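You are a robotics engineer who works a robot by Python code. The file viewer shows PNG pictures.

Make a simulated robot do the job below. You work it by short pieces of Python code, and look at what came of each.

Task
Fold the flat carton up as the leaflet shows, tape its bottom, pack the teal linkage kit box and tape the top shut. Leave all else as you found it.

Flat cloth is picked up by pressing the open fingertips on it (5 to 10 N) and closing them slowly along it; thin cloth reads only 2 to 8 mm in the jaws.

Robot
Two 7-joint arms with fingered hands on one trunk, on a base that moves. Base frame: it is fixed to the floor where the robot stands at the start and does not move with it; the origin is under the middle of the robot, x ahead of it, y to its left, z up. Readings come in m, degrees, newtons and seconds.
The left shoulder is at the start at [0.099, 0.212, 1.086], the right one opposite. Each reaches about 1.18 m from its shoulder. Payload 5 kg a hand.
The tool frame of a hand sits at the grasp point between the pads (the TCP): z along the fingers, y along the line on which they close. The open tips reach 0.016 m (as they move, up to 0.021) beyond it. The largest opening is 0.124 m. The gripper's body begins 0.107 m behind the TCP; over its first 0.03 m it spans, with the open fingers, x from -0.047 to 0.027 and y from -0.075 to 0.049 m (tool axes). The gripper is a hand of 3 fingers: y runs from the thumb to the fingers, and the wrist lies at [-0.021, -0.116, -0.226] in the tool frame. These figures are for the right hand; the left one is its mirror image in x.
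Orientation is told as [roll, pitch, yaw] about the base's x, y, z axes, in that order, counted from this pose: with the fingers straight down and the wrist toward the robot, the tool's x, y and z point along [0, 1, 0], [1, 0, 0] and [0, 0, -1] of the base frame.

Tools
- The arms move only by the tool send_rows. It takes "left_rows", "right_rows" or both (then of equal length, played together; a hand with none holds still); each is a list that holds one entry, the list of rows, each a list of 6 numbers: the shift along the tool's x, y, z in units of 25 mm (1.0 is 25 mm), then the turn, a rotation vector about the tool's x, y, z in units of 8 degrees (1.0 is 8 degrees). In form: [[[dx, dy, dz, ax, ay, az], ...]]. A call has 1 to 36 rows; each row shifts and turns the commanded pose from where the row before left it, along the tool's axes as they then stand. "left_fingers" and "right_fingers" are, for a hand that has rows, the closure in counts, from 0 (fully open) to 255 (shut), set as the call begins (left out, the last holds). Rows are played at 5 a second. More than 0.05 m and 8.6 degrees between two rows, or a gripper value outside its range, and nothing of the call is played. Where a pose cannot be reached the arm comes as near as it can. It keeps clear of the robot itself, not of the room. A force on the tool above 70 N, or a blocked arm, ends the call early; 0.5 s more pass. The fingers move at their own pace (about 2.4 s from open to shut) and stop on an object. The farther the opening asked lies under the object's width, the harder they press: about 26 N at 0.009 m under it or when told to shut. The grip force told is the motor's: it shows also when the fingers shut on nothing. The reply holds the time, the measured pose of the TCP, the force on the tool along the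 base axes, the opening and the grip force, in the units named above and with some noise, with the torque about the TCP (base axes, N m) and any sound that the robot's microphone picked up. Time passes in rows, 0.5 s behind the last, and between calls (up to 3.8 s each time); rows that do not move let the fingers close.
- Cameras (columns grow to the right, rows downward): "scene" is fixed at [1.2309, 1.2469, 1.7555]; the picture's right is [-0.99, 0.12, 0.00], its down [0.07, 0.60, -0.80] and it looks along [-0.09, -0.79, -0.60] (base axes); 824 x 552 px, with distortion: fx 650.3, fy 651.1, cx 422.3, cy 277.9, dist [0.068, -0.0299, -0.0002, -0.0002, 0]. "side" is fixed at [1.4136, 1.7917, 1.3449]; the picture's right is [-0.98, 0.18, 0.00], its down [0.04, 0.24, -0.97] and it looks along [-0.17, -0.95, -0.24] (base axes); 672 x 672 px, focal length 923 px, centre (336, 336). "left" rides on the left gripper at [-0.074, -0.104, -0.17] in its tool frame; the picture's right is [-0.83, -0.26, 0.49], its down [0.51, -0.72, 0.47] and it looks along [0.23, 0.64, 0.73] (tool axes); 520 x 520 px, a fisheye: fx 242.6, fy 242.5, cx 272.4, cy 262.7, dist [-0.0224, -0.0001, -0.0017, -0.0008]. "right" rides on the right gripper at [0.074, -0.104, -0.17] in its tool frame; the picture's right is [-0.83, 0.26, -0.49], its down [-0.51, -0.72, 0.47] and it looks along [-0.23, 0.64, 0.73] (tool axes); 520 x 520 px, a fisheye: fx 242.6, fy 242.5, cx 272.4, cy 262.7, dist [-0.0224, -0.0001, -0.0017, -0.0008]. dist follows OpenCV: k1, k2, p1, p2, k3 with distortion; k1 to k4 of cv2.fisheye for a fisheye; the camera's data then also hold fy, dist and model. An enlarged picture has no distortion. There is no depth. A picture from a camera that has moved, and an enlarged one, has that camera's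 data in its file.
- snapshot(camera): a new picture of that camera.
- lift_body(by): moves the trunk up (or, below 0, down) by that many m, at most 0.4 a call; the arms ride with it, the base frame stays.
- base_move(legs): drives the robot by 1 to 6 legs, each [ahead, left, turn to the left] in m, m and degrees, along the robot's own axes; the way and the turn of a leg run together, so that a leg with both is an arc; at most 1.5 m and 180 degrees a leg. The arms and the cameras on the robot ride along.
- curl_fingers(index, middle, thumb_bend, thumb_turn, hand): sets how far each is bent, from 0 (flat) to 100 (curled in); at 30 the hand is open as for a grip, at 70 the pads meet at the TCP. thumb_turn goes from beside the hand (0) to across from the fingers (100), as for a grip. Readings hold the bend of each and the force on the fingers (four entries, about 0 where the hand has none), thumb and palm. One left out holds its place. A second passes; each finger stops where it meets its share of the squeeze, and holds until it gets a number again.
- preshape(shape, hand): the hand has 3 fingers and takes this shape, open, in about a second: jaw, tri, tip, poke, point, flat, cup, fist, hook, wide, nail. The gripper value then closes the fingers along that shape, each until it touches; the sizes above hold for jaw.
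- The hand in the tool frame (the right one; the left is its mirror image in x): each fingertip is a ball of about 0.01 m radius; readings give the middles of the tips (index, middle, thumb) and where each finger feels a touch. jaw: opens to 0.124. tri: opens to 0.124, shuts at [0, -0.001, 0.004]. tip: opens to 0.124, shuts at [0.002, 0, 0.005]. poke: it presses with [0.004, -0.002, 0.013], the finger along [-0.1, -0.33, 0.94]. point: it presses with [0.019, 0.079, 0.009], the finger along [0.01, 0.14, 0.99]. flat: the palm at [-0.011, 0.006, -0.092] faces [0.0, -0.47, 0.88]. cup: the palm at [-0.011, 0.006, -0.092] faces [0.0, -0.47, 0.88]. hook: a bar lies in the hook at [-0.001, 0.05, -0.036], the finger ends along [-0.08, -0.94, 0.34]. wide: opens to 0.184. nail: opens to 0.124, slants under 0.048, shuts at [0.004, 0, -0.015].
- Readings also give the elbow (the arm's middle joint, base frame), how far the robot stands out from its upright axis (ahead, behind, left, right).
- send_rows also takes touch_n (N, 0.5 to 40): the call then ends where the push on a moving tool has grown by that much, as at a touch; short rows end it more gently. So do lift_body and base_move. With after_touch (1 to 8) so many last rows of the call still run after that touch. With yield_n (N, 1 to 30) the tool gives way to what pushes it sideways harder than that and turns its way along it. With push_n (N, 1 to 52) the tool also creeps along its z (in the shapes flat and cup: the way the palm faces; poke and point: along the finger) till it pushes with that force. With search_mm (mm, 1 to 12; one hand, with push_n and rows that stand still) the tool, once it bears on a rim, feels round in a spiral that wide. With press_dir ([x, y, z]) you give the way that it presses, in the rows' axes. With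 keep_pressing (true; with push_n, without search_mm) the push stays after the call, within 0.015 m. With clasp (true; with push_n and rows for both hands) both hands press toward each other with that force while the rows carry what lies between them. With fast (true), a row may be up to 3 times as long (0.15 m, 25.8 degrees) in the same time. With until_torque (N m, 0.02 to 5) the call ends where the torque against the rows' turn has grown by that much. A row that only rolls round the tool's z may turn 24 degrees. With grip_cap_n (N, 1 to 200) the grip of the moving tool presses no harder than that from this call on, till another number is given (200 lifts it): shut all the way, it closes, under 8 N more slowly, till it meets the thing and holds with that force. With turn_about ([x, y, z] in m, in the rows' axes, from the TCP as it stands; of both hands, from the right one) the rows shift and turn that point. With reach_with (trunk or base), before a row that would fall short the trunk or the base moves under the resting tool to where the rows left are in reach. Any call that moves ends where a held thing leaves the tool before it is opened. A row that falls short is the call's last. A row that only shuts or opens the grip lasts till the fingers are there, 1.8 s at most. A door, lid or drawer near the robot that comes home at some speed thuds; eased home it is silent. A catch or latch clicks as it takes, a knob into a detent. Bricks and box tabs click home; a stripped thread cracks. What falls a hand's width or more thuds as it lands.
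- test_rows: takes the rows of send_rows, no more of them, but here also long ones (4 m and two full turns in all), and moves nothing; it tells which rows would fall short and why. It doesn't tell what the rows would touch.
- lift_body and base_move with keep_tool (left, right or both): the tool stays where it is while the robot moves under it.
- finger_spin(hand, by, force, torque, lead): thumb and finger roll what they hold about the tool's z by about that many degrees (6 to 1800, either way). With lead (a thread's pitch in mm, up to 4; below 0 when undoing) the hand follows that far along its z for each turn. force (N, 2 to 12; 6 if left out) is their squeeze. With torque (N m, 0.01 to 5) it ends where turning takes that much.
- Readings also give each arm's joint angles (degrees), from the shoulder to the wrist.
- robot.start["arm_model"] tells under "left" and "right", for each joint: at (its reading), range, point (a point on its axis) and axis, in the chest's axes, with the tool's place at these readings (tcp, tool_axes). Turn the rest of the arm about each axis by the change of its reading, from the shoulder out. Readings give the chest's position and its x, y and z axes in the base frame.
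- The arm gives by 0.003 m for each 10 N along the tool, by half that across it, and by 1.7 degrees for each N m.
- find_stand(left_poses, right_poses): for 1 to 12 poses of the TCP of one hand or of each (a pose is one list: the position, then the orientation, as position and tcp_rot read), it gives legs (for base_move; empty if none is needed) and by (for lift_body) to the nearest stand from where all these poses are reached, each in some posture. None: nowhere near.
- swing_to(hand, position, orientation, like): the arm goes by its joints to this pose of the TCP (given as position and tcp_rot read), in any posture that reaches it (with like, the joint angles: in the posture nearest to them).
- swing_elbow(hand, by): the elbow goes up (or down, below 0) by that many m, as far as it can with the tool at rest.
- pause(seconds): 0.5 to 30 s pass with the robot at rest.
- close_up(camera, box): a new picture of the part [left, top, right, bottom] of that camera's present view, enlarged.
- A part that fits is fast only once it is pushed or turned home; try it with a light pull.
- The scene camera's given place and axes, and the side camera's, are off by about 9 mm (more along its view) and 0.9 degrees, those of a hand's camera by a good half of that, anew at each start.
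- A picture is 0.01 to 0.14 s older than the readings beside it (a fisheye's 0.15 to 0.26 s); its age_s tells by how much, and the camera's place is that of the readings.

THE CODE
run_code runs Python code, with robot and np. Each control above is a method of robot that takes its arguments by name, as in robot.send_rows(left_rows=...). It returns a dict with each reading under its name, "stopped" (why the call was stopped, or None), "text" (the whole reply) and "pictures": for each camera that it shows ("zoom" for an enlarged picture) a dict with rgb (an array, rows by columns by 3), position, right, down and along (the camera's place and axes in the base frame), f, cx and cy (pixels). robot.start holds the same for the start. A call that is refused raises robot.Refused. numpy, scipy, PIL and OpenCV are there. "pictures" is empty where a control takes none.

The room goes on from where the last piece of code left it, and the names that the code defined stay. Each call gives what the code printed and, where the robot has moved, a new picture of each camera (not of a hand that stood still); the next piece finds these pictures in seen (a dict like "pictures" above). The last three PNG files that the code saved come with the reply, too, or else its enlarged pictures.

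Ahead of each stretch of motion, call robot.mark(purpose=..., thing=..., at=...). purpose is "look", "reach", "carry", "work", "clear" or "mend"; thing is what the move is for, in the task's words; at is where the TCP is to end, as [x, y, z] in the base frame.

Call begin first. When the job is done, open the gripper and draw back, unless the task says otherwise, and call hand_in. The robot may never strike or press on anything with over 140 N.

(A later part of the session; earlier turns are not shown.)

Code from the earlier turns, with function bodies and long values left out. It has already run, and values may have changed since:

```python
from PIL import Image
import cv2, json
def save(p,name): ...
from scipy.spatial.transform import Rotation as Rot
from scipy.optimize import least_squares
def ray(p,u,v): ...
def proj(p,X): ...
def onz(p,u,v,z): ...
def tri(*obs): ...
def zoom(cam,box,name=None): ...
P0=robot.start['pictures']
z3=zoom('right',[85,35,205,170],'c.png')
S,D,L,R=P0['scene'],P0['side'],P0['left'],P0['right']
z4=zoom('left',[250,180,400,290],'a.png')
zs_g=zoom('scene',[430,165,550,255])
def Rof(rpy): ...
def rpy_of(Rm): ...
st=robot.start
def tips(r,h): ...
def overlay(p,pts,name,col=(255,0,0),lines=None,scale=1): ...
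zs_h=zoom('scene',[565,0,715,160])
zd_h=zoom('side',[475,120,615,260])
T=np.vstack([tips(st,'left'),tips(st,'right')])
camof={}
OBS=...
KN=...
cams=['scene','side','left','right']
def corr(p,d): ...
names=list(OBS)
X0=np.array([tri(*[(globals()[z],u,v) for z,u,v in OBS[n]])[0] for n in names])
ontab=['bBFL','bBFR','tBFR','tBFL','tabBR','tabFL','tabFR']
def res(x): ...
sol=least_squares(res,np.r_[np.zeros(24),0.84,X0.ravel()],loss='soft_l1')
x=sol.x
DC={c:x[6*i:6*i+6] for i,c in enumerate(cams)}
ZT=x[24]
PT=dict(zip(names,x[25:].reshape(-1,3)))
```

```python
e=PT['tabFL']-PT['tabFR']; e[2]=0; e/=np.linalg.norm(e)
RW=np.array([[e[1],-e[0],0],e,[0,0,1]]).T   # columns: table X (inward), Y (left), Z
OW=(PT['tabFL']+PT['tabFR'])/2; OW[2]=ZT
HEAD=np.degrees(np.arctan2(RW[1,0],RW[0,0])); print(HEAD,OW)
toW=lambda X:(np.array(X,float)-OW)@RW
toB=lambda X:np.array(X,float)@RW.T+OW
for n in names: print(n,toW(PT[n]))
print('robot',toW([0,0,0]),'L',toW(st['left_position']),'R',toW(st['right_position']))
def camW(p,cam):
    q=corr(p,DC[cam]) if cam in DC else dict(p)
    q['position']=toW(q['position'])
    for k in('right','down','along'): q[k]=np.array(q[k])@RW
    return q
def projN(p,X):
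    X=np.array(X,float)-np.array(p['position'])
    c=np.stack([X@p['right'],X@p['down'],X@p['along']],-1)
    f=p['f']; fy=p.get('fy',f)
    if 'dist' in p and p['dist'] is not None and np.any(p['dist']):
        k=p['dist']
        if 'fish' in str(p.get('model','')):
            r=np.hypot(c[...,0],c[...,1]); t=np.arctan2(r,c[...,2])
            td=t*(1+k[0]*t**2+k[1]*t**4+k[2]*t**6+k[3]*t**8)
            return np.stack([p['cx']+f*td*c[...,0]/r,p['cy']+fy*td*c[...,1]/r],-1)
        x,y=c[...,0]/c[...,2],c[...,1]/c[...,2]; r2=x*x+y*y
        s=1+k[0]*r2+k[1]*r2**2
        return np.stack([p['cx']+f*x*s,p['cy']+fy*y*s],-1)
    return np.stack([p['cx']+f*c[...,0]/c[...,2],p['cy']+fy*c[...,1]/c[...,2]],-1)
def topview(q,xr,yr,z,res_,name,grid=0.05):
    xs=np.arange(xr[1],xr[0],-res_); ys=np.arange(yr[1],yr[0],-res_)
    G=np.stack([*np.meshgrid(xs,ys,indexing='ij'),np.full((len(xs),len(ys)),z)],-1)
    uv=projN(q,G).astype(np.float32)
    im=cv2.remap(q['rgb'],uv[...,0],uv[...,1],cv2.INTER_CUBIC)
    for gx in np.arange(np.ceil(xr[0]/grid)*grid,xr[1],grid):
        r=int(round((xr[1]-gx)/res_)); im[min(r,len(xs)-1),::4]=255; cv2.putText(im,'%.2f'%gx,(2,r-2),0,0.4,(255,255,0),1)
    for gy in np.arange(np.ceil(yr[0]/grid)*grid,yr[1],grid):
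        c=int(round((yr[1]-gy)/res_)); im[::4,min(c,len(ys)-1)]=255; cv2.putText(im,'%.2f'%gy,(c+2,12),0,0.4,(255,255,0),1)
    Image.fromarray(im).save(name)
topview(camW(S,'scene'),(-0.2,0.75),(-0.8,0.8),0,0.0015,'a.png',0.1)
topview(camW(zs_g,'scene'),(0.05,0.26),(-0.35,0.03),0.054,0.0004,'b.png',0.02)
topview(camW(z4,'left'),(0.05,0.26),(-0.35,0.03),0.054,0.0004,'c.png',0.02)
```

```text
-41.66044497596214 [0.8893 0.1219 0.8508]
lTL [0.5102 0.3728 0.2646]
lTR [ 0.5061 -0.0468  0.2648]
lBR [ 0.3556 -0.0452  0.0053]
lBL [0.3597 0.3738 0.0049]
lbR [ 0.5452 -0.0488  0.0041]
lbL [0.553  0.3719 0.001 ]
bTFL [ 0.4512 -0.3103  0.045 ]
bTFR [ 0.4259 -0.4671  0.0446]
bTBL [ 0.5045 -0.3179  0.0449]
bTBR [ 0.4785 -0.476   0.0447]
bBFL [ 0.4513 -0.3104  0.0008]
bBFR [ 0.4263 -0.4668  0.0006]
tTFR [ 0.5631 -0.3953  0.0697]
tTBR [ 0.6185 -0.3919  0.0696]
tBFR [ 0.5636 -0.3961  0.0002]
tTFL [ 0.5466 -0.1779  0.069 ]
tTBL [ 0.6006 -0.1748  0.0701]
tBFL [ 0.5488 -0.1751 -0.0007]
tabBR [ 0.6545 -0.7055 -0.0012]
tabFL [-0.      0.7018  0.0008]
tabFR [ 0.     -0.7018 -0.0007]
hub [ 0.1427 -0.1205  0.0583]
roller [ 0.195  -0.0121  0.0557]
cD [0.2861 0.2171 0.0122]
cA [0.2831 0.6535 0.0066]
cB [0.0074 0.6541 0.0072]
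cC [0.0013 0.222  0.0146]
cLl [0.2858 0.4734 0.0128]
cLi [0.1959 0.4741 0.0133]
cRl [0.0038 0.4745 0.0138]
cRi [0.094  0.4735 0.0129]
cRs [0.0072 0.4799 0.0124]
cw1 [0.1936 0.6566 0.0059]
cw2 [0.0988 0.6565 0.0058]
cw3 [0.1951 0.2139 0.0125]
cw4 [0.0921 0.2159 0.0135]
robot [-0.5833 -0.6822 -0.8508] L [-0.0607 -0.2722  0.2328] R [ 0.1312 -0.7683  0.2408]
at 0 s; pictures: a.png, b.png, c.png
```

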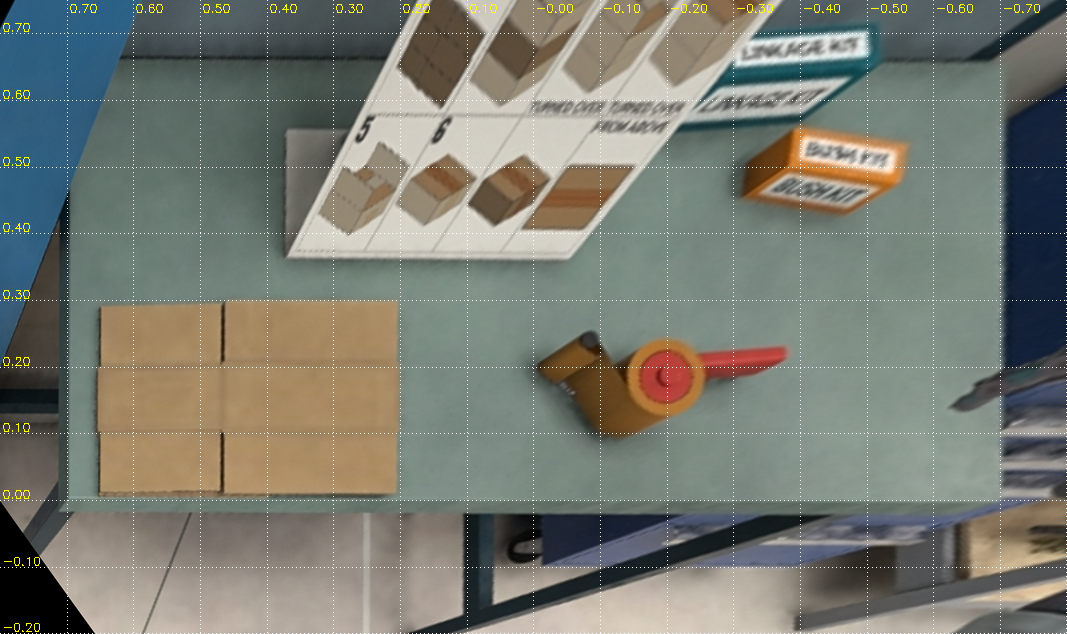

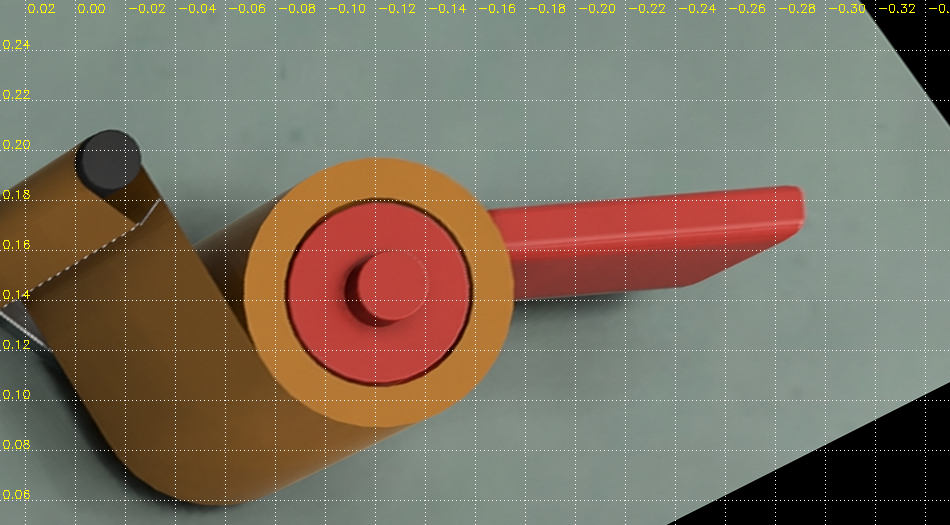

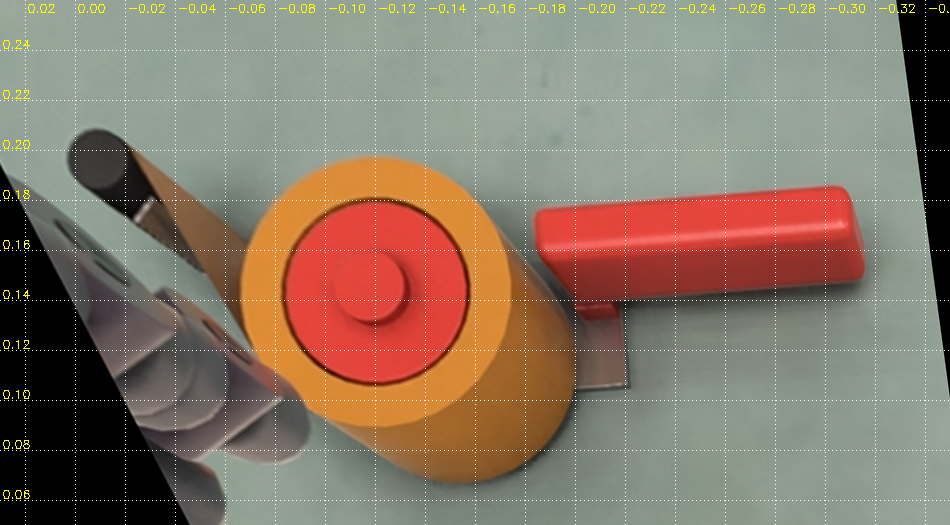

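```python
SW,DW,LW,RWc=camW(S,'scene'),camW(D,'side'),camW(L,'left'),camW(R,'right')
print(SW['position'],DW['position'])
def line2d(q,u,v):
    o,d=ray(q,u,v); return o[:2],d[:2]/np.linalg.norm(d[:2])
def inter(a,b):
    t=np.linalg.solve(np.c_[a[1],-b[1]],b[0]-a[0]); return a[0]+t[0]*a[1]
print('pillar edge',inter(line2d(SW,103,308),line2d(DW,14,500)))
z3W=camW(z3,'right')
print('pillar from right cam',[line2d(z3W,u,v) for u,v in[(406,150),(425,150)]],line2d(SW,103,308))
print('pillar',inter(line2d(SW,103,308),line2d(z3W,406,150)))
print('grey cabinet floor',onz(z3W,175,240,-ZT),onz(z3W,0,180,-ZT))
print('blue cabinet top corners',tri((SW,483,47),(DW,368,230)),tri((SW,619,77),(DW,510,250)))
AM=st['arm_model']
def fk(h,q,allp=False):
    m=AM[h]; Rm=np.eye(3); t=np.zeros(3); pts=[];axs=[]
    for i in range(7):
        p=np.array(m['point'][i]); a=np.array(m['axis'][i]); a=a/np.linalg.norm(a)
        pts.append(Rm@p+t); axs.append(Rm@a)
        Ri=Rot.from_rotvec(a*np.radians(q[i]-m['at'][i])).as_matrix()
        t=t+Rm@(p-Ri@p); Rm=Rm@Ri
    P=Rm@np.array(m['tcp'])+t; Rt=Rm@np.array(m['tool_axes']).T
    return (P,Rt,np.array(pts),np.array(axs)) if allp else (P,Rt)
for h in('left','right'):
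    P,Rt,pts,axs=fk(h,st[h+'_joint angles'],True); C=np.array(st['chest axes']).T
    print(C@P+st['chest position'],st[h+'_position']); print(pts@C.T+st['chest position'])
print(robot.mark.__doc__)
print(robot.test_rows(left_rows=[[[0,0,1,0,0,0]]])['text'])
```

```text
[-0.4899  1.0669  0.8951] [-0.715   1.5984  0.4919]
pillar edge [0.4018 0.7182]
pillar from right cam [(array([ 0.0072, -0.7847]), array([0.2184, 0.9759])), (array([ 0.0072, -0.7847]), array([0.2456, 0.9694]))] (array([-0.4899,  1.0669]), array([ 0.9313, -0.3642]))
pillar [0.3482 0.7392]
grey cabinet floor [-0.3337  2.1776 -0.8508] [-0.7575  2.1467 -0.8508]
blue cabinet top corners (array([ 0.6775, -0.8929,  0.121 ]), [0.0004, 0.0004]) (array([ 0.2313, -0.9828,  0.0849]), [0.0153, 0.0153])
[ 0.6621 -0.042   1.0842] [0.663, -0.041, 1.0836]
[[ 0.098   0.1273  1.0862]
 [ 0.098   0.2111  1.0862]
 [ 0.2303  0.2667  1.084 ]
 [ 0.5512  0.3681  1.0971]
 [ 0.5736  0.244   1.1702]
 [ 0.5463 -0.0206  1.3097]
 [ 0.5794 -0.0206  1.2658]]
[ 0.4754 -0.5398  1.0909] [0.4766, -0.5393, 1.0916]
[[ 0.098  -0.1286  1.0862]
 [ 0.098  -0.2123  1.0862]
 [ 0.092  -0.3499  1.0456]
 [ 0.1009 -0.6795  0.9769]
 [ 0.1919 -0.6642  1.0899]
 [ 0.3598 -0.561   1.3164]
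 [ 0.3928 -0.561   1.2725]]
None
every row is in reach
left fingertips at the last pose, as now bent (base frame): [[0.734, -0.05, 1.055], [0.734, -0.025, 1.054], [0.591, -0.041, 1.057]]
at 0 s; pictures: scene, side
```

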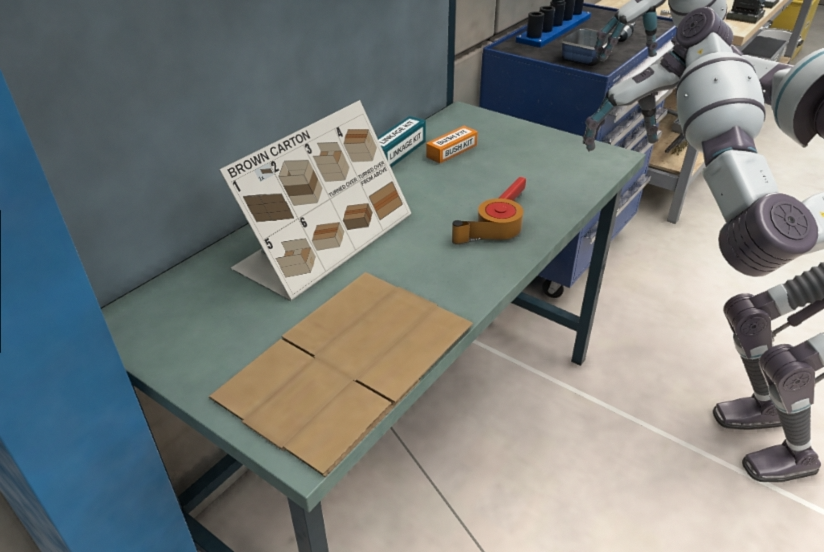

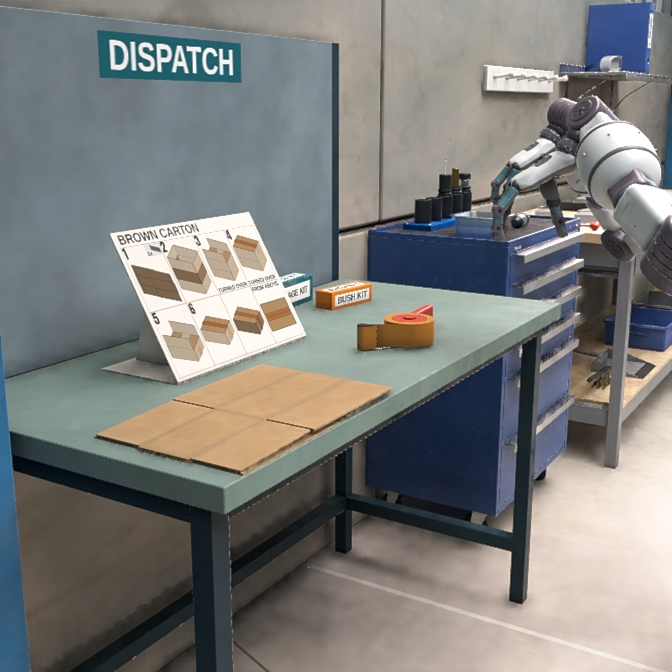

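```python
def nrm(v): v=np.array(v,float); return v/np.linalg.norm(v)
def Rzy(z,y):
    z=nrm(z); y=np.array(y,float); y=nrm(y-z*(y@z)); return np.c_[np.cross(y,z),y,z]
def Rax(a,deg): return Rot.from_rotvec(nrm(a)*np.radians(deg)).as_matrix()
EX,EY,EZ=np.eye(3)
RD=Rzy(-EZ,EX)
def rodr(a,t):
    K=np.array([[0,-a[2],a[1]],[a[2],0,-a[0]],[-a[1],a[0],0]]); return np.eye(3)+np.sin(t)*K+(1-np.cos(t))*K@K
AMn={h:dict(p=np.array(AM[h]['point']),a=np.array([nrm(a) for a in AM[h]['axis']]),at=np.array(AM[h]['at']),rg=np.array(AM[h]['range']),tcp=np.array(AM[h]['tcp']),T=np.array(AM[h]['tool_axes']).T) for h in('left','right')}
def fk(h,q):
    m=AMn[h]; Rm=np.eye(3); t=np.zeros(3); pts=np.zeros((7,3));axs=np.zeros((7,3))
    for i in range(7):
        p=m['p'][i]; a=m['a'][i]; pts[i]=Rm@p+t; axs[i]=Rm@a
        Ri=rodr(a,np.radians(q[i]-m['at'][i])); t=t+Rm@(p-Ri@p); Rm=Rm@Ri
    return Rm@m['tcp']+t,Rm@m['T'],pts,axs
def ik(h,p,Rm,chest,q0,it=60,w=0.3):
    cp,C=chest; pc=C.T@(p-cp); Rc=C.T@Rm; q=np.array(q0,float); rg=AMn[h]['rg']; mid=rg.mean(1); half=(rg[:,1]-rg[:,0])/2
    for k in range(it):
        P,Rt,pts,axs=fk(h,q)
        e=np.r_[pc-P,0.3*Rot.from_matrix(Rc@Rt.T).as_rotvec()]
        J=np.vstack([np.cross(axs,P-pts).T,0.3*axs.T])
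        Ji=J.T@np.linalg.inv(J@J.T+1e-4*np.eye(6))
        g=-w*((q-mid)/half)**5*0.3 if k<it-8 else np.zeros(7)
        dq=Ji@e+(np.eye(7)-Ji@J)@g
        s=np.abs(dq).max(); 
        if s>0.3: dq*=0.3/s
        q=np.clip(q+np.degrees(dq),rg[:,0],rg[:,1])
    P,Rt,pts,axs=fk(h,q)
    err=np.linalg.norm(pc-P)+0.3*np.linalg.norm(Rot.from_matrix(Rc@Rt.T).as_rotvec())
    return q,err,pts@C.T+cp,np.min(np.minimum(q-rg[:,0],rg[:,1]-q))
def chest_guess(x,y,hd,lift):
    pitch=36*(1-lift/0.33); Rz=Rax(EZ,hd)
    return np.array([x,y,1.098+lift-ZT])+Rz@np.array([0.082*pitch/36,0,0]),Rz@Rax(EY,pitch)
def chain(h,poses,chest,q0,pr=True,n=4):
    q=np.array(q0,float); cp,C=chest; P,Rt,_,_=fk(h,q); p0=C@P+cp; R0=C@Rt; out=[]
    for nm,p,Rm in poses:
        w=Rot.from_matrix(Rm@R0.T).as_rotvec()
        for s in np.linspace(0,1,n+1)[1:]:
            q,err,pts,mg=ik(h,p0+(np.array(p)-p0)*s,Rot.from_rotvec(w*s).as_matrix()@R0,chest,q,it=25)
        p0=np.array(p,float);R0=Rm
        if pr: print(h[0],nm,np.round(q),'err %.3f mg %.0f'%(err,mg),'elb',np.round(pts[3],2),'wr',np.round(pts[5],2))
    return q
qL0,qR0=st['left_joint angles'],st['right_joint angles']
def gunR(a,t=EX):
    u=np.cos(np.radians(a))*t+np.sin(np.radians(a))*EZ; v=-np.sin(np.radians(a))*t+np.cos(np.radians(a))*EZ
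    return np.c_[-u,-v,np.cross(u,v)],u,v
for lift,bx in[(0.2,-0.5),(0.2,-0.6)]:
    print('lift',lift,bx)
    ch=chest_guess(bx,0.48,0,lift)
    chain('left',[('stop',[.145,.667,.02],Rax(EX,-75)@RD),('pinch lying',[.04,.657,.09],Rzy(EX,-EY)),('pinch stand',[.2,.657,.26],Rzy(-EZ,-EY))],ch,qL0)
    chain('right',[('push0',[.145,.2,.02],Rax(EX,55)@RD),('push1',[.145,.39,.19],Rax(EX,55)@RD),('pinch lying',[.04,.397,.09],Rzy(EX,EY)),('pinch stand',[.2,.397,.26],Rzy(-EZ,EY))],ch,qR0)
    ch=chest_guess(bx,-0.45,0,lift)
    G=[('pick',[.165,-.2,.02],RD)]
    for a,rp in[(90,[.03,-.5,.14]),(90,[.15,-.5,.2]),(30,[.32,-.5,.14]),(90,[.03,-.5,.05]),(30,[.32,-.5,.05]),(60,[.32,-.5,.05])]:
        Rm,u,v=gunR(a); G.append(('gun%d'%a,np.array(rp)+0.19*u+0.042*v,Rm))
    chain('left',G,ch,qL0)
    chain('right',[('hold',[.25,-.5,.2],Rzy(-EZ,EY)),('hold2',[.1,-.57,.2],Rax(EX,30)@RD),('hold',[.25,-.5,.11],Rzy(-EZ,EY))],ch,qR0)
```

```text
lift 0.2 -0.5
l stop [ 71.  65. -98. 100.  43.  23. 100.] err 0.000 mg 44 elb [-0.26  1.11  0.31] wr [0.03 0.89 0.06]
l pinch lying [ -7.  49. -16. 134. -34.  -4. -21.] err 0.000 mg 10 elb [-0.53  1.05  0.13] wr [-0.19  0.77  0.11]
l pinch stand [ 88.  49. -62.  95. 107. -81. -46.] err 0.000 mg 34 elb [-0.12  1.03  0.37] wr [0.22 0.77 0.49]
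r push0 [ 15.  41.  -1. 103.  85. -52.  17.] err 0.000 mg 41 elb [-0.41 -0.04  0.08] wr [0.03 0.   0.13]
r push1 [ 32.  38. -16. 123.  60. -60.  57.] err 0.000 mg 21 elb [-0.3  -0.02  0.09] wr [0.03 0.19 0.3 ]
r pinch lying [ 10.  49. -41. 135. -47. -20. -12.] err 0.000 mg 9 elb [-0.44 -0.08  0.11] wr [-0.19  0.28  0.11]
r pinch stand [ 90.  41. -64.  96. 103. -78. -38.] err 0.000 mg 37 elb [-0.08 -0.02  0.36] wr [0.22 0.28 0.49]
l pick [ 83.  62. -90. 118.  36. -61.  71.] err 0.000 mg 26 elb [-0.21  0.17  0.35] wr [ 0.05 -0.18  0.25]
l gun90 [ 38.  49. -42. 144.  19. -30. 126.] err 0.012 mg 0 elb [-0.29  0.11  0.15] wr [-0.12 -0.27  0.31]
l gun90 [ 48.  39. -35. 131.  46. -34. 105.] err 0.000 mg 13 elb [-0.21  0.05  0.14] wr [-0.01 -0.27  0.37]
l gun30 [ 79.  17. -44.  58.  90. -64.  95.] err 0.000 mg 40 elb [-0.02 -0.12  0.27] wr [ 0.39 -0.27  0.36]
l gun90 [ 20.  41. -33. 139.  32. -23.  98.] err 0.000 mg 5 elb [-0.38  0.06  0.07] wr [-0.13 -0.27  0.22]
l gun30 [ 74.  16. -44.  54.  91. -60.  87.] err 0.000 mg 39 elb [-0.03 -0.13  0.23] wr [ 0.39 -0.27  0.27]
l gun60 [ 62.  25. -40.  83.  81. -42.  81.] err 0.000 mg 48 elb [-0.1  -0.06  0.16] wr [ 0.27 -0.27  0.27]
r hold [-61. 145.  65.  86. 135. -51. -58.] err 0.000 mg 2 elb [-0.05 -0.91  0.53] wr [ 0.27 -0.62  0.43]
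r hold2 [-23. 147.  10. 132. 164.  22.   7.] err 0.026 mg 0 elb [-0.18 -0.92  0.74] wr [-0.02 -0.72  0.38]
r hold [-66. 147.  62.  85. 136. -45. -63.] err 0.005 mg 0 elb [-0.03 -0.9   0.5 ] wr [ 0.27 -0.62  0.34]
lift 0.2 -0.6
l stop [  87.   55. -114.   86.   49.   30.  106.] err 0.000 mg 33 elb [-0.27  1.07  0.34] wr [0.03 0.89 0.06]
l pinch lying [ 12.  51. -27. 124. -31.  -5. -17.] err 0.000 mg 20 elb [-0.53  1.05  0.13] wr [-0.19  0.77  0.11]
l pinch stand [ 99.  41. -76.  75. 114. -79. -58.] err 0.000 mg 36 elb [-0.16  0.98  0.42] wr [0.22 0.77 0.49]
r push0 [ 31.  41. -13.  89.  89. -51.  14.] err 0.000 mg 55 elb [-0.41 -0.04  0.1 ] wr [0.03 0.   0.13]
r push1 [ 45.  37. -24. 108.  65. -55.  53.] err 0.000 mg 36 elb [-0.32 -0.01  0.12] wr [0.03 0.19 0.3 ]
r pinch lying [ 25.  47. -45. 125. -38. -18. -12.] err 0.000 mg 19 elb [-0.46 -0.07  0.11] wr [-0.19  0.28  0.11]
r pinch stand [ 97.  34. -73.  76. 109. -77. -50.] err 0.000 mg 38 elb [-0.13  0.03  0.4 ] wr [0.22 0.28 0.49]
l pick [ 84.  54. -88. 103.  43. -58.  62.] err 0.000 mg 41 elb [-0.26  0.13  0.34] wr [ 0.05 -0.18  0.25]
l gun90 [ 46.  45. -42. 132.  34. -25. 114.] err 0.000 mg 12 elb [-0.34  0.08  0.15] wr [-0.13 -0.27  0.31]
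l gun90 [ 59.  39. -42. 116.  56. -27.  97.] err 0.000 mg 28 elb [-0.26  0.04  0.18] wr [-0.01 -0.27  0.37]
l gun30 [ 91.   6. -47.  24.  99. -64.  76.] err 0.027 mg 22 elb [-0.08 -0.22  0.36] wr [ 0.36 -0.28  0.36]
l gun90 [ 34.  41. -39. 127.  42. -19.  95.] err 0.000 mg 17 elb [-0.39  0.06  0.1 ] wr [-0.13 -0.27  0.22]
l gun30 [ 87.   4. -48.  19. 102. -62.  68.] err 0.039 mg 17 elb [-0.08 -0.23  0.32] wr [ 0.35 -0.28  0.27]
l gun60 [ 71.  16. -39.  60.  91. -45.  64.] err 0.000 mg 39 elb [-0.14 -0.13  0.21] wr [ 0.27 -0.27  0.27]
r hold [-66. 147.  72.  65. 137. -61. -66.] err 0.127 mg 0 elb [-0.13 -0.89  0.5 ] wr [ 0.27 -0.71  0.45]
r hold2 [-29. 147.  14. 118. 158.  14.  16.] err 0.066 mg 0 elb [-0.25 -0.92  0.72] wr [-0.02 -0.74  0.38]
r hold [-66. 147.  63.  64. 144. -54. -73.] err 0.176 mg 0 elb [-0.13 -0.9   0.5 ] wr [ 0.27 -0.73  0.39]
at 0 s; pictures: none, as the robot has not moved
```

```python
from scipy.interpolate import PchipInterpolator
from scipy.spatial.transform import Slerp
CUR=dict(st); CMD={}
def upd(r):
    for k,v in r.items():
        if k not in('pictures',): CUR[k]=v
    return r
def pose(h,r=None):
    r=r or CUR; return toW(r[h+'_position']),RW.T@Rof(r[h+'_tcp_rot'])
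def tipsW(h,r=None):
    r=r or CUR; p,Rm=pose(h,r); return p+np.array(r[h+'_fingertips'])@Rm.T
def FW(h,r=None): r=r or CUR; return np.array(r[h+'_force'])@RW
def MW(h,r=None): r=r or CUR; return np.array(r[h+'_moment'])@RW
def baseW():
    x,y,hd=CUR['robot x, y, heading']; p=toW([x,y,0]); return p[0],p[1],hd-HEAD
def chestW(): return toW(CUR['chest position']),RW.T@np.array(CUR['chest axes']).T
def sync(*hs):
    for h in hs or('left','right'): CMD[h]=pose(h)
def show(*hs):
    print('t',CUR['time_s'],'stopped:',CUR.get('stopped'))
    for l in CUR['text'].split('\n'):
        if 'sound' in l.lower() or 'heard' in l.lower() or 'short' in l.lower(): print('  ',l)
    for h in hs or('left','right'):
        p,Rm=pose(h)
        print(h,'p',p,'z',np.round(Rm[:,2],2),'y',np.round(Rm[:,1],2),'F',np.round(FW(h),1),'M',np.round(MW(h),2),'w',CUR[h+'_grip_width'],'g',CUR[h+'_grasp_force'],'ff',CUR[h+'_finger forces'],'q',np.round(CUR[h+'_joint angles']))
def mark(purpose,thing,at): robot.mark(purpose=purpose,thing=thing,at=[round(float(a),3) for a in toB(at)])
def leg_to(x,y,hd):
    x0,y0,h0=baseW(); d=Rax(EZ,-h0)@np.array([x-x0,y-y0,0]); th=hd-h0
    v=Rax(EZ,-th/2)@d/np.sinc(np.radians(th/2)/np.pi)
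    return [round(float(v[0]),4),round(float(v[1]),4),round(float(th),2)]
# hand-camera corrections in the cameras' own axes
DCc={}
for c in('left','right'):
    A=np.c_[P0[c]['right'],P0[c]['down'],P0[c]['along']]; DCc[c]=np.r_[A.T@DC[c][:3],A.T@DC[c][3:]]
def camW(p,cam,raw=None):
    if cam in DCc:
        A=np.c_[(raw or p)['right'],(raw or p)['down'],(raw or p)['along']]; d=np.r_[A@DCc[cam][:3],A@DCc[cam][3:]]
    else: d=DC[cam]
    q=corr(p,d); q['position']=toW(q['position'])
    for k in('right','down','along'): q[k]=np.array(q[k])@RW
    return q
print(baseW(),leg_to(-0.55,0.48,0))
mark('reach','flat carton',[0.145,0.667,0.02])
upd(robot.lift_body(by=0.2)); show()
r=upd(robot.base_move(legs=[leg_to(-0.55,0.48,0)])); print(r['text']); print(baseW(),chestW())
```

```text
(np.float64(-0.5821850893777005), np.float64(-0.6809469401208783), np.float64(41.66044497596214)) [0.4528, 1.0976, -41.66]
t 3.0 stopped: None
left p [-0.0596 -0.2729  0.4327] z [-0. -0. -1.] y [ 0.75  0.67 -0.  ] F [-0.1  0.2  0.2] M [-0.02  0.05 -0.02] w 0.1238 g 0.2 ff [0.2, 0.0, 0.1, 0.0, 0.0, 0.0] q [ 110.   21.  -56.  110.   58. -115.   71.]
right p [ 0.1317 -0.7681  0.4386] z [-0. -0. -1.] y [ 0.75  0.66 -0.  ] F [ 0.7 -0.2  0.1] M [-0.01  0.01  0.01] w 0.1237 g 0.1 ff [0.0, 0.0, 0.0, 0.1, 0.1, 0.0] q [  30.   74.   41.  121.   83. -106.   21.]
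time_s: 12.8
left_position: [1.2731, 0.3627, 1.2855]
left_tcp_rot: [-0.1, 0.1, -42.5]
left_force: [0.9, 0.0, -0.2]
left_moment: [-0.02, 0.0, 0.03]
left_grip_width: 0.1238
left_grasp_force: 0.0
left_shape: jaw
left_bend: [30.0, 30.0, 30.0, 97.0]
left_finger forces: [0.1, 0.0, 0.0, 0.0, 0.1, 0.0]
left_fingertips: [[-0.009, 0.0716, 0.0043], [0.016, 0.0714, 0.0049], [-0.0007, -0.0719, 0.0017]]
left_joint angles: [109.8, 21.0, -56.4, 110.4, 57.5, -115.1, 70.7]
left_elbow: [1.4346, 0.7547, 1.2742]
right_position: [0.7999, 0.122, 1.2917]
right_tcp_rot: [0.0, 0.0, -42.5]
right_force: [0.6, -0.1, 0.6]
right_moment: [-0.03, 0.01, 0.05]
right_grip_width: 0.1237
right_grasp_force: 0.2
right_shape: jaw
right_bend: [30.0, 30.0, 30.0, 97.0]
right_finger forces: [0.1, 0.0, 0.0, 0.0, 0.0, 0.0]
right_fingertips: [[0.0089, 0.0707, 0.0041], [-0.016, 0.0722, 0.0049], [0.0001, -0.072, 0.0025]]
right_joint angles: [30.1, 74.1, 41.2, 121.0, 83.2, -105.5, 20.7]
right_elbow: [0.4281, 0.2721, 1.1792]
trunk travel left (down, up): [-0.473, 0.091]
robot x, y, heading: [0.8118, 0.8417, -42.6]
stands out: [0.758, 0.26, 0.442, 0.761]
chest position: [0.8448, 0.8119, 1.2902]
chest axes: [[0.677, -0.6214, -0.3943], [0.676, 0.7369, -0.0005], [0.2908, -0.2662, 0.919]]
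cut short: leg 1
(np.float64(-0.5363190582442349), np.float64(0.4862208143977529), np.float64(-0.9395550240378583)) (array([-0.4919,  0.4859,  0.4394]), array([[ 0.9188,  0.0152,  0.3942],
       [-0.0142,  0.9999, -0.0056],
       [-0.3943, -0.0005,  0.919 ]]))
at 13 s; pictures: scene, right, left, side
```

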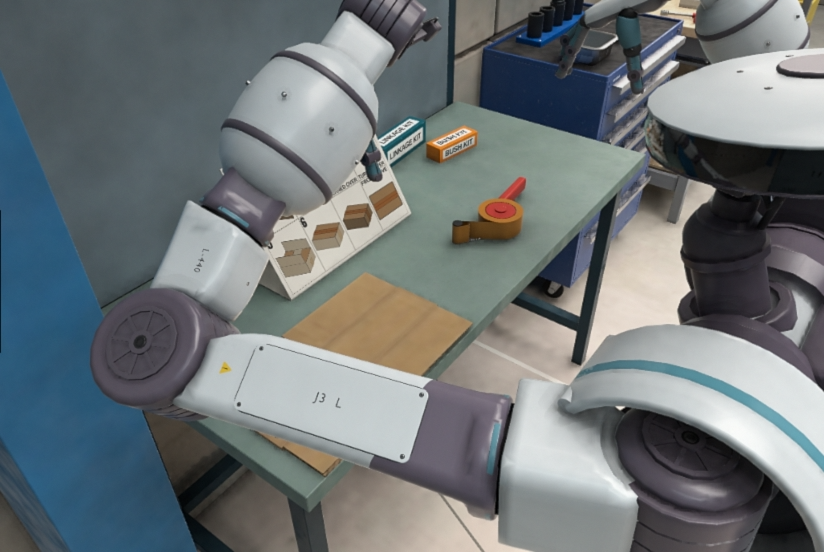

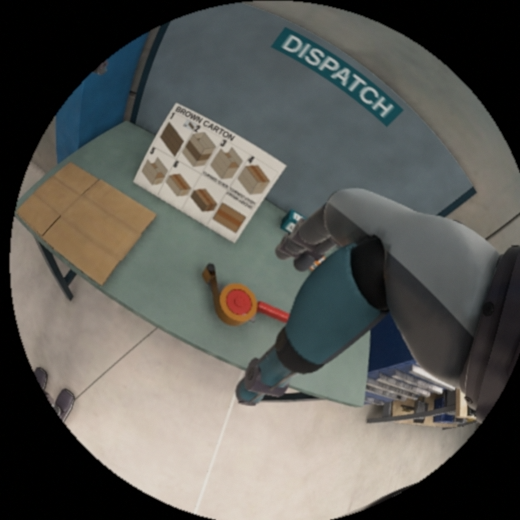

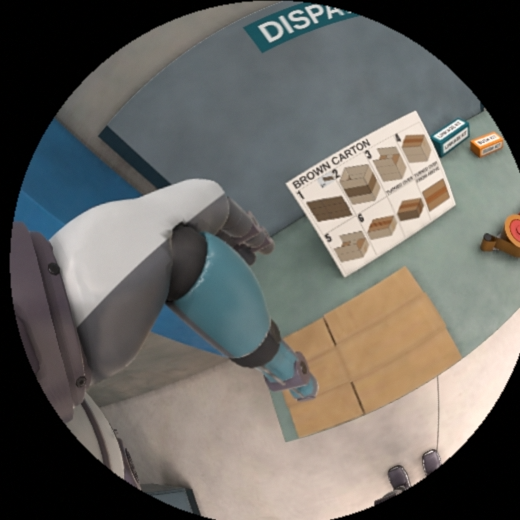

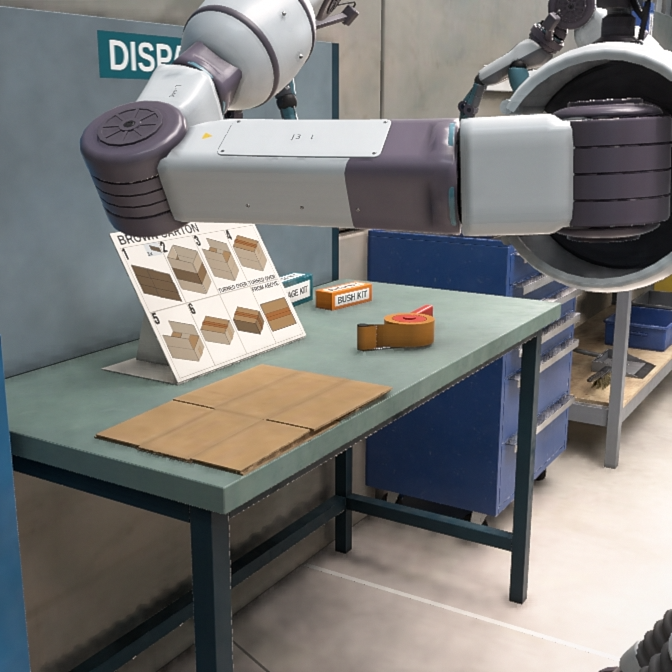

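```python
print(CUR['stopped'])
L2,R2=seen['left'],seen['right']
zl2=zoom('left',[270,250,470,450],'a.png')
zr2=zoom('right',[10,140,170,300],'b.png')
zr2g=zoom('right',[190,245,300,345],'c.png')
for nm,z,c,raw in[('l',zl2,'left',L2),('r',zr2,'right',R2),('g',zr2g,'right',R2)]:
    q=camW(z,c); print(nm,{n:np.round(proj(q,toW(PT[n]))).tolist() for n in names if np.all(np.abs(proj(q,toW(PT[n]))-260)<260)})
```

```text
None
l {'lBL': [89.0, 30.0], 'tabFL': [31.0, 236.0], 'cD': [161.0, 19.0], 'cA': [13.0, 100.0], 'cB': [48.0, 225.0], 'cC': [275.0, 146.0], 'cLl': [68.0, 69.0], 'cLi': [83.0, 101.0], 'cRl': [129.0, 198.0], 'cRi': [105.0, 146.0], 'cRs': [126.0, 196.0], 'cw1': [22.0, 133.0], 'cw2': [33.0, 175.0], 'cw3': [190.0, 49.0], 'cw4': [231.0, 93.0]}
r {'lTL': [198.0, 157.0], 'lTR': [267.0, 208.0], 'lBR': [241.0, 250.0], 'lBL': [177.0, 211.0], 'lbR': [250.0, 233.0], 'lbL': [197.0, 198.0], 'bTFL': [279.0, 257.0], 'bTFR': [295.0, 270.0], 'bTBL': [281.0, 252.0], 'bTBR': [296.0, 265.0], 'bBFL': [275.0, 260.0], 'bBFR': [291.0, 272.0], 'tTFR': [291.0, 251.0], 'tTBR': [291.0, 246.0], 'tBFR': [286.0, 255.0], 'tTFL': [268.0, 237.0], 'tTBL': [270.0, 232.0], 'tBFL': [263.0, 242.0], 'tabBR': [312.0, 265.0], 'tabFR': [315.0, 347.0], 'hub': [243.0, 279.0], 'roller': [228.0, 262.0], 'cD': [196.0, 233.0], 'cA': [106.0, 183.0], 'cB': [16.0, 210.0], 'cC': [153.0, 273.0], 'cLl': [147.0, 205.0], 'cLi': [130.0, 214.0], 'cRl': [80.0, 240.0], 'cRi': [107.0, 226.0], 'cRs': [79.0, 238.0], 'cw1': [83.0, 190.0], 'cw2': [53.0, 199.0], 'cw3': [186.0, 244.0], 'cw4': [171.0, 258.0]}
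g {'lBR': [225.0, 16.0], 'hub': [244.0, 274.0], 'roller': [116.0, 122.0]}
at 13 s; pictures: a.png, b.png, c.png
```

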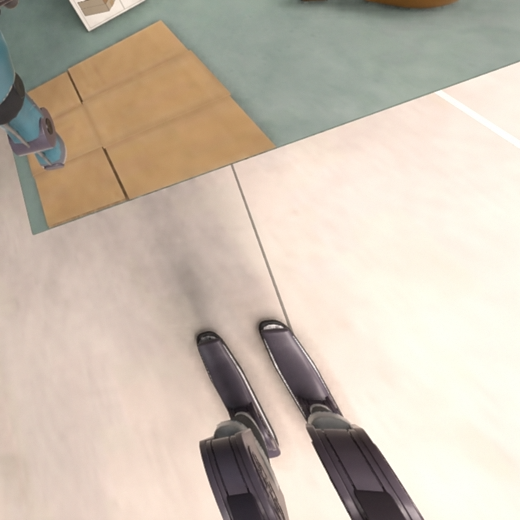

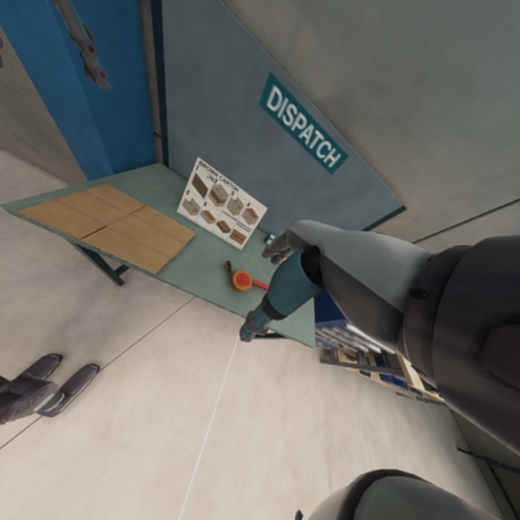

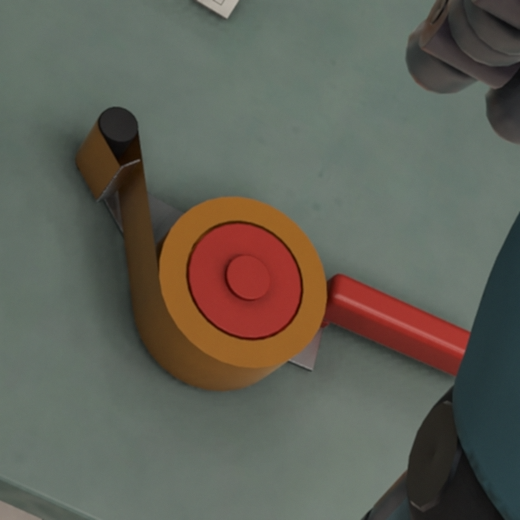

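```python
topview(camW(zr2g,'right'),(0.06,0.24),(-0.26,0.03),0.002,0.0003,'a.png',0.02)
topview(camW(zr2g,'right'),(0.06,0.24),(-0.26,0.03),0.054,0.0003,'b.png',0.02)
topview(camW(zl2,'left'),(-0.03,0.33),(0.17,0.73),0.01,0.0006,'c.png',0.05)
```

```text
at 13 s; pictures: a.png, b.png, c.png
```

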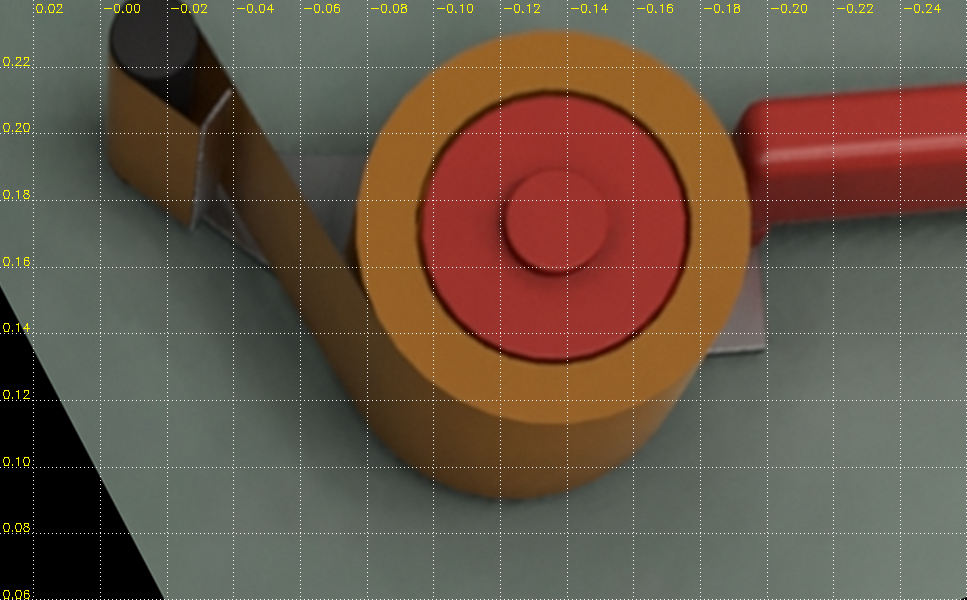

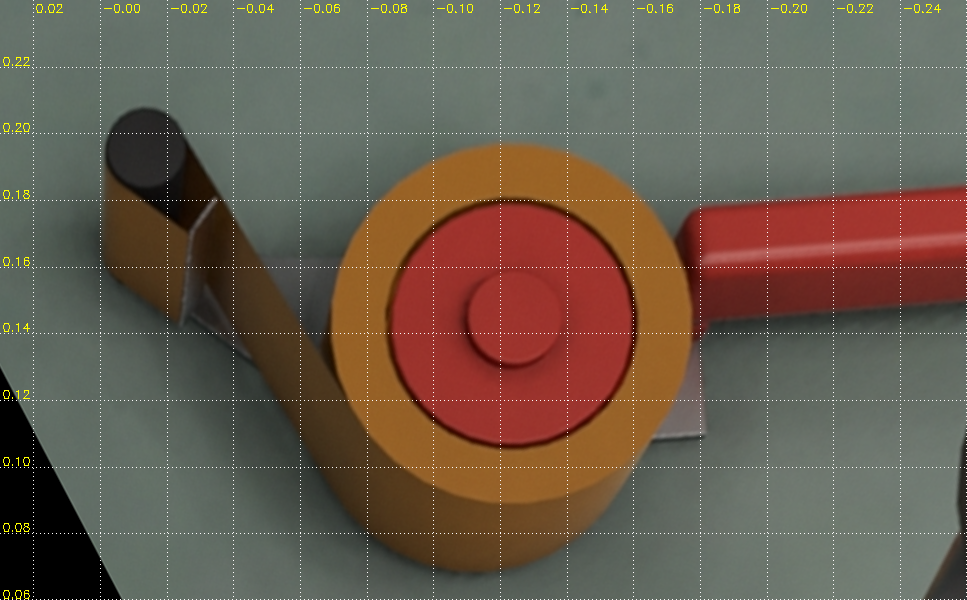

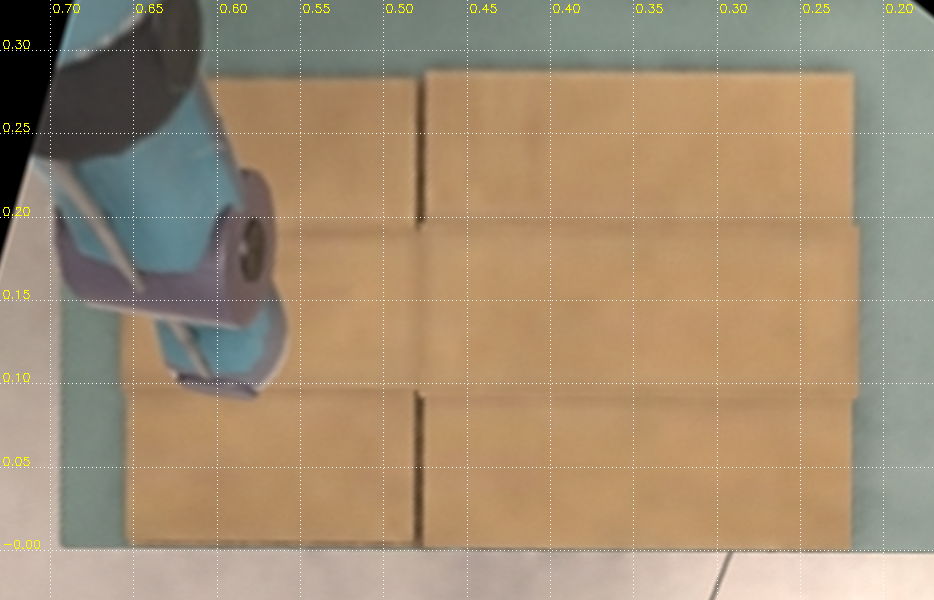

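```python
def rows_of(p0,R0,poses):
    out=[]
    for p,Rm in poses:
        out.append([float(a) for a in np.r_[R0.T@(np.array(p)-p0)/0.025,np.degrees(Rot.from_matrix(R0.T@Rm).as_rotvec())/8]]); p0,R0=np.array(p,float),Rm
    return out
def ang(A,B): return np.degrees(np.linalg.norm(Rot.from_matrix(A.T@B).as_rotvec()))
def plan(wps,v=0.04,w=7.0,ease=True,nmin=1,smooth=True):
    # wps: {hand:[(p,R),...]} equal counts; starts at CMD
    hs=list(wps); W_={h:[CMD[h]]+[(np.array(p,float),Rm) for p,Rm in wps[h]] for h in hs}
    m=len(W_[hs[0]])
    c=[max(1e-3,*[max(np.linalg.norm(W_[h][i+1][0]-W_[h][i][0])/v,ang(W_[h][i][1],W_[h][i+1][1])/w) for h in hs]) for i in range(m-1)]
    s=np.r_[0,np.cumsum(c)]; n=max(nmin,int(np.ceil(s[-1]+(2 if ease and s[-1]>2 else 0))))
    while True:
        wt=np.ones(n)
        if ease and n>=4: wt[0]=wt[-1]=0.35; wt[1]=wt[-2]=0.7
        ss=np.minimum(np.cumsum(wt)/wt.sum()*s[-1],s[-1]); out={}
        for h in hs:
            Pm=np.array([a[0] for a in W_[h]])
            Pp=PchipInterpolator(s,Pm)(ss) if smooth and m>2 else np.stack([np.interp(ss,s,Pm[:,k]) for k in range(3)],1)
            Rs=Slerp(s,Rot.from_matrix([a[1] for a in W_[h]]))(ss).as_matrix()
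            out[h]=list(zip(Pp,Rs))
        ok=all(np.linalg.norm(rw[:3])<1.95 and np.linalg.norm(rw[3:])<1.06 for h in hs for rw in rows_of(*CMD[h],out[h]))
        if ok: return out
        n+=1
def test(pl):
    n=len(next(iter(pl.values()))); k=int(np.ceil(n/36)); idx=sorted(set(list(range(k-1,n,k))+[n-1]))[-36:]
    r=robot.test_rows(**{h+'_rows':[rows_of(*CMD[h],[pl[h][i] for i in idx])] for h in pl}); print(n,'rows:',r['text'].split('\n')[0] if 'every row' in r['text'].split('\n')[0] else r['text']); return 'every row is in reach' in r['text']
def run(pl,fingers=None,hold=0,**kw):
    pl={h:list(pl[h])+[pl[h][-1]]*hold for h in pl}; n=len(next(iter(pl.values())))
    for i in range(0,n,36):
        a={h+'_rows':[rows_of(*CMD[h],pl[h][i:i+36])] for h in pl}
        if i==0:
            for h,f in (fingers or {}).items(): a[h+'_fingers']=int(f)
        r=upd(robot.send_rows(**a,**kw))
        if r['stopped'] or any(k in kw for k in('push_n','yield_n')):
            sync(*pl)
            if r['stopped']: print('STOPPED',r['stopped']); return r
        else:
            for h in pl: CMD[h]=pl[h][min(i+35,n-1)]
    return r
def go(wps,fingers=None,v=0.04,w=7.0,hold=0,ease=True,nmin=1,smooth=True,**kw):
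    return run(plan(wps,v,w,ease,nmin,smooth),fingers,hold,**kw)
sync()
RLs=Rax(EX,-70)@RD@Rax(EZ,13); RRs=Rax(EX,50)@RD@Rax(EZ,-13)
tl=np.array([[-.009,.034,.008],[.016,.034,.008],[0,-.034,.005]]); tr=tl*[-1,1,1]
print(tl@RLs.T,tr@RRs.T)
pl=plan({'left':[([0.143,0.705,0.05],RLs)],'right':[([0.143,0.17,0.055],RRs)]})
test(pl)
```

```text
[[ 0.0311 -0.0131  0.0127]
 [ 0.0367 -0.0048 -0.0102]
 [-0.0331 -0.0021 -0.0089]] [[ 0.0311  0.0167  0.0074]
 [ 0.0367  0.001  -0.0112]
 [-0.0331 -0.0011 -0.0091]]
15 rows: every row is in reach
at 13 s; pictures: scene, side
```

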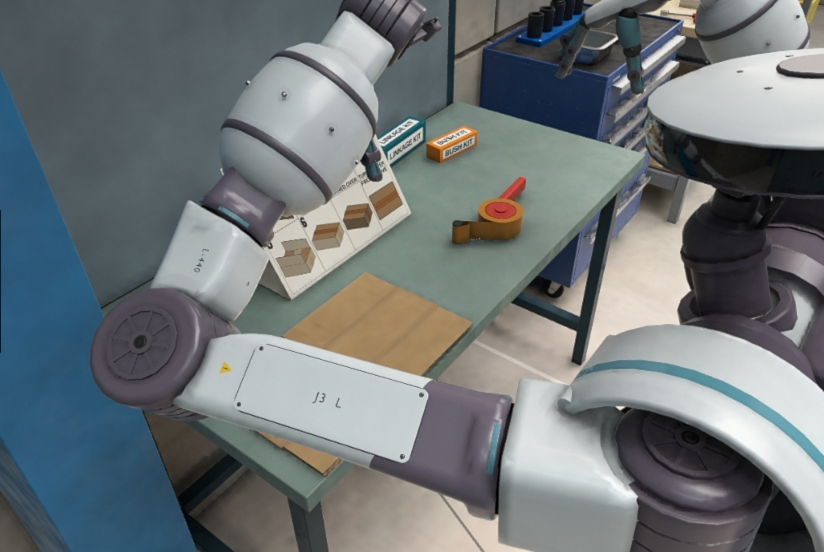

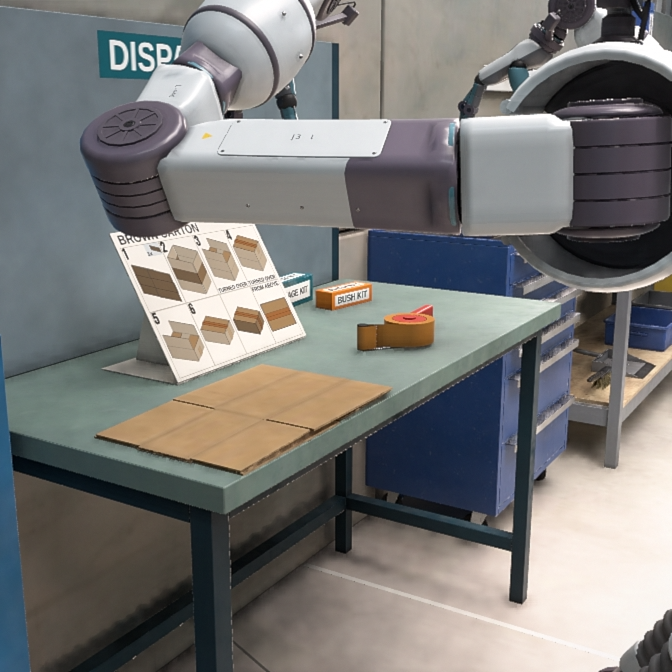

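```python
mark('reach','flat carton',[0.143,0.705,0.05])
run(pl,fingers={'left':156,'right':156}); show()
for h in('left','right'): print(CUR[h+'_fingertips'],CUR[h+'_bend'],tipsW(h),toW(CUR[h+'_elbow']),CMD[h][0],ang(CMD[h][1],pose(h)[1]))
```

```text
t 16.3 stopped: None
left p [0.1434 0.7083 0.0485] z [ 0.   -0.94 -0.34] y [ 0.97 -0.08  0.22] F [ 0.7 -0.  -0.6] M [0.   0.03 0.  ] w 0.0473 g 0.1 ff [0.1, 0.1, 0.0, 0.0, 0.0, 0.1] q [ 31.  50. -20.  98. 129. -34. -15.]
right p [0.1432 0.1671 0.0561] z [ 0.    0.77 -0.64] y [0.97 0.14 0.17] F [-0.   0.9  0.2] M [-0.   -0.01  0.  ] w 0.0473 g 0.0 ff [0.1, 0.0, 0.0, 0.0, 0.1, 0.1] q [ 32.  33.   8.  99.  85. -68.   1.]
[[-0.0073, 0.0345, 0.005], [0.0149, 0.0342, 0.0055], [-0.0004, -0.0355, 0.004]] [54.0, 54.0, 55.0, 100.0] [[0.1754 0.6986 0.0609]
 [0.1802 0.7056 0.0404]
 [0.1088 0.7071 0.0398]] [-0.3903  1.0581  0.1242] [0.143 0.705 0.05 ] 0.3332400792411671
[[0.0081, 0.0339, 0.005], [-0.0154, 0.0331, 0.0046], [-0.0003, -0.0339, 0.0041]] [54.0, 55.0, 55.0, 100.0] [[0.1744 0.1808 0.0647]
 [0.1789 0.1657 0.0473]
 [0.1102 0.1652 0.0474]] [-0.3903  0.0033  0.0445] [0.143 0.17  0.055] 0.1458748939437371
at 16 s; pictures: scene, right, left, side
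```

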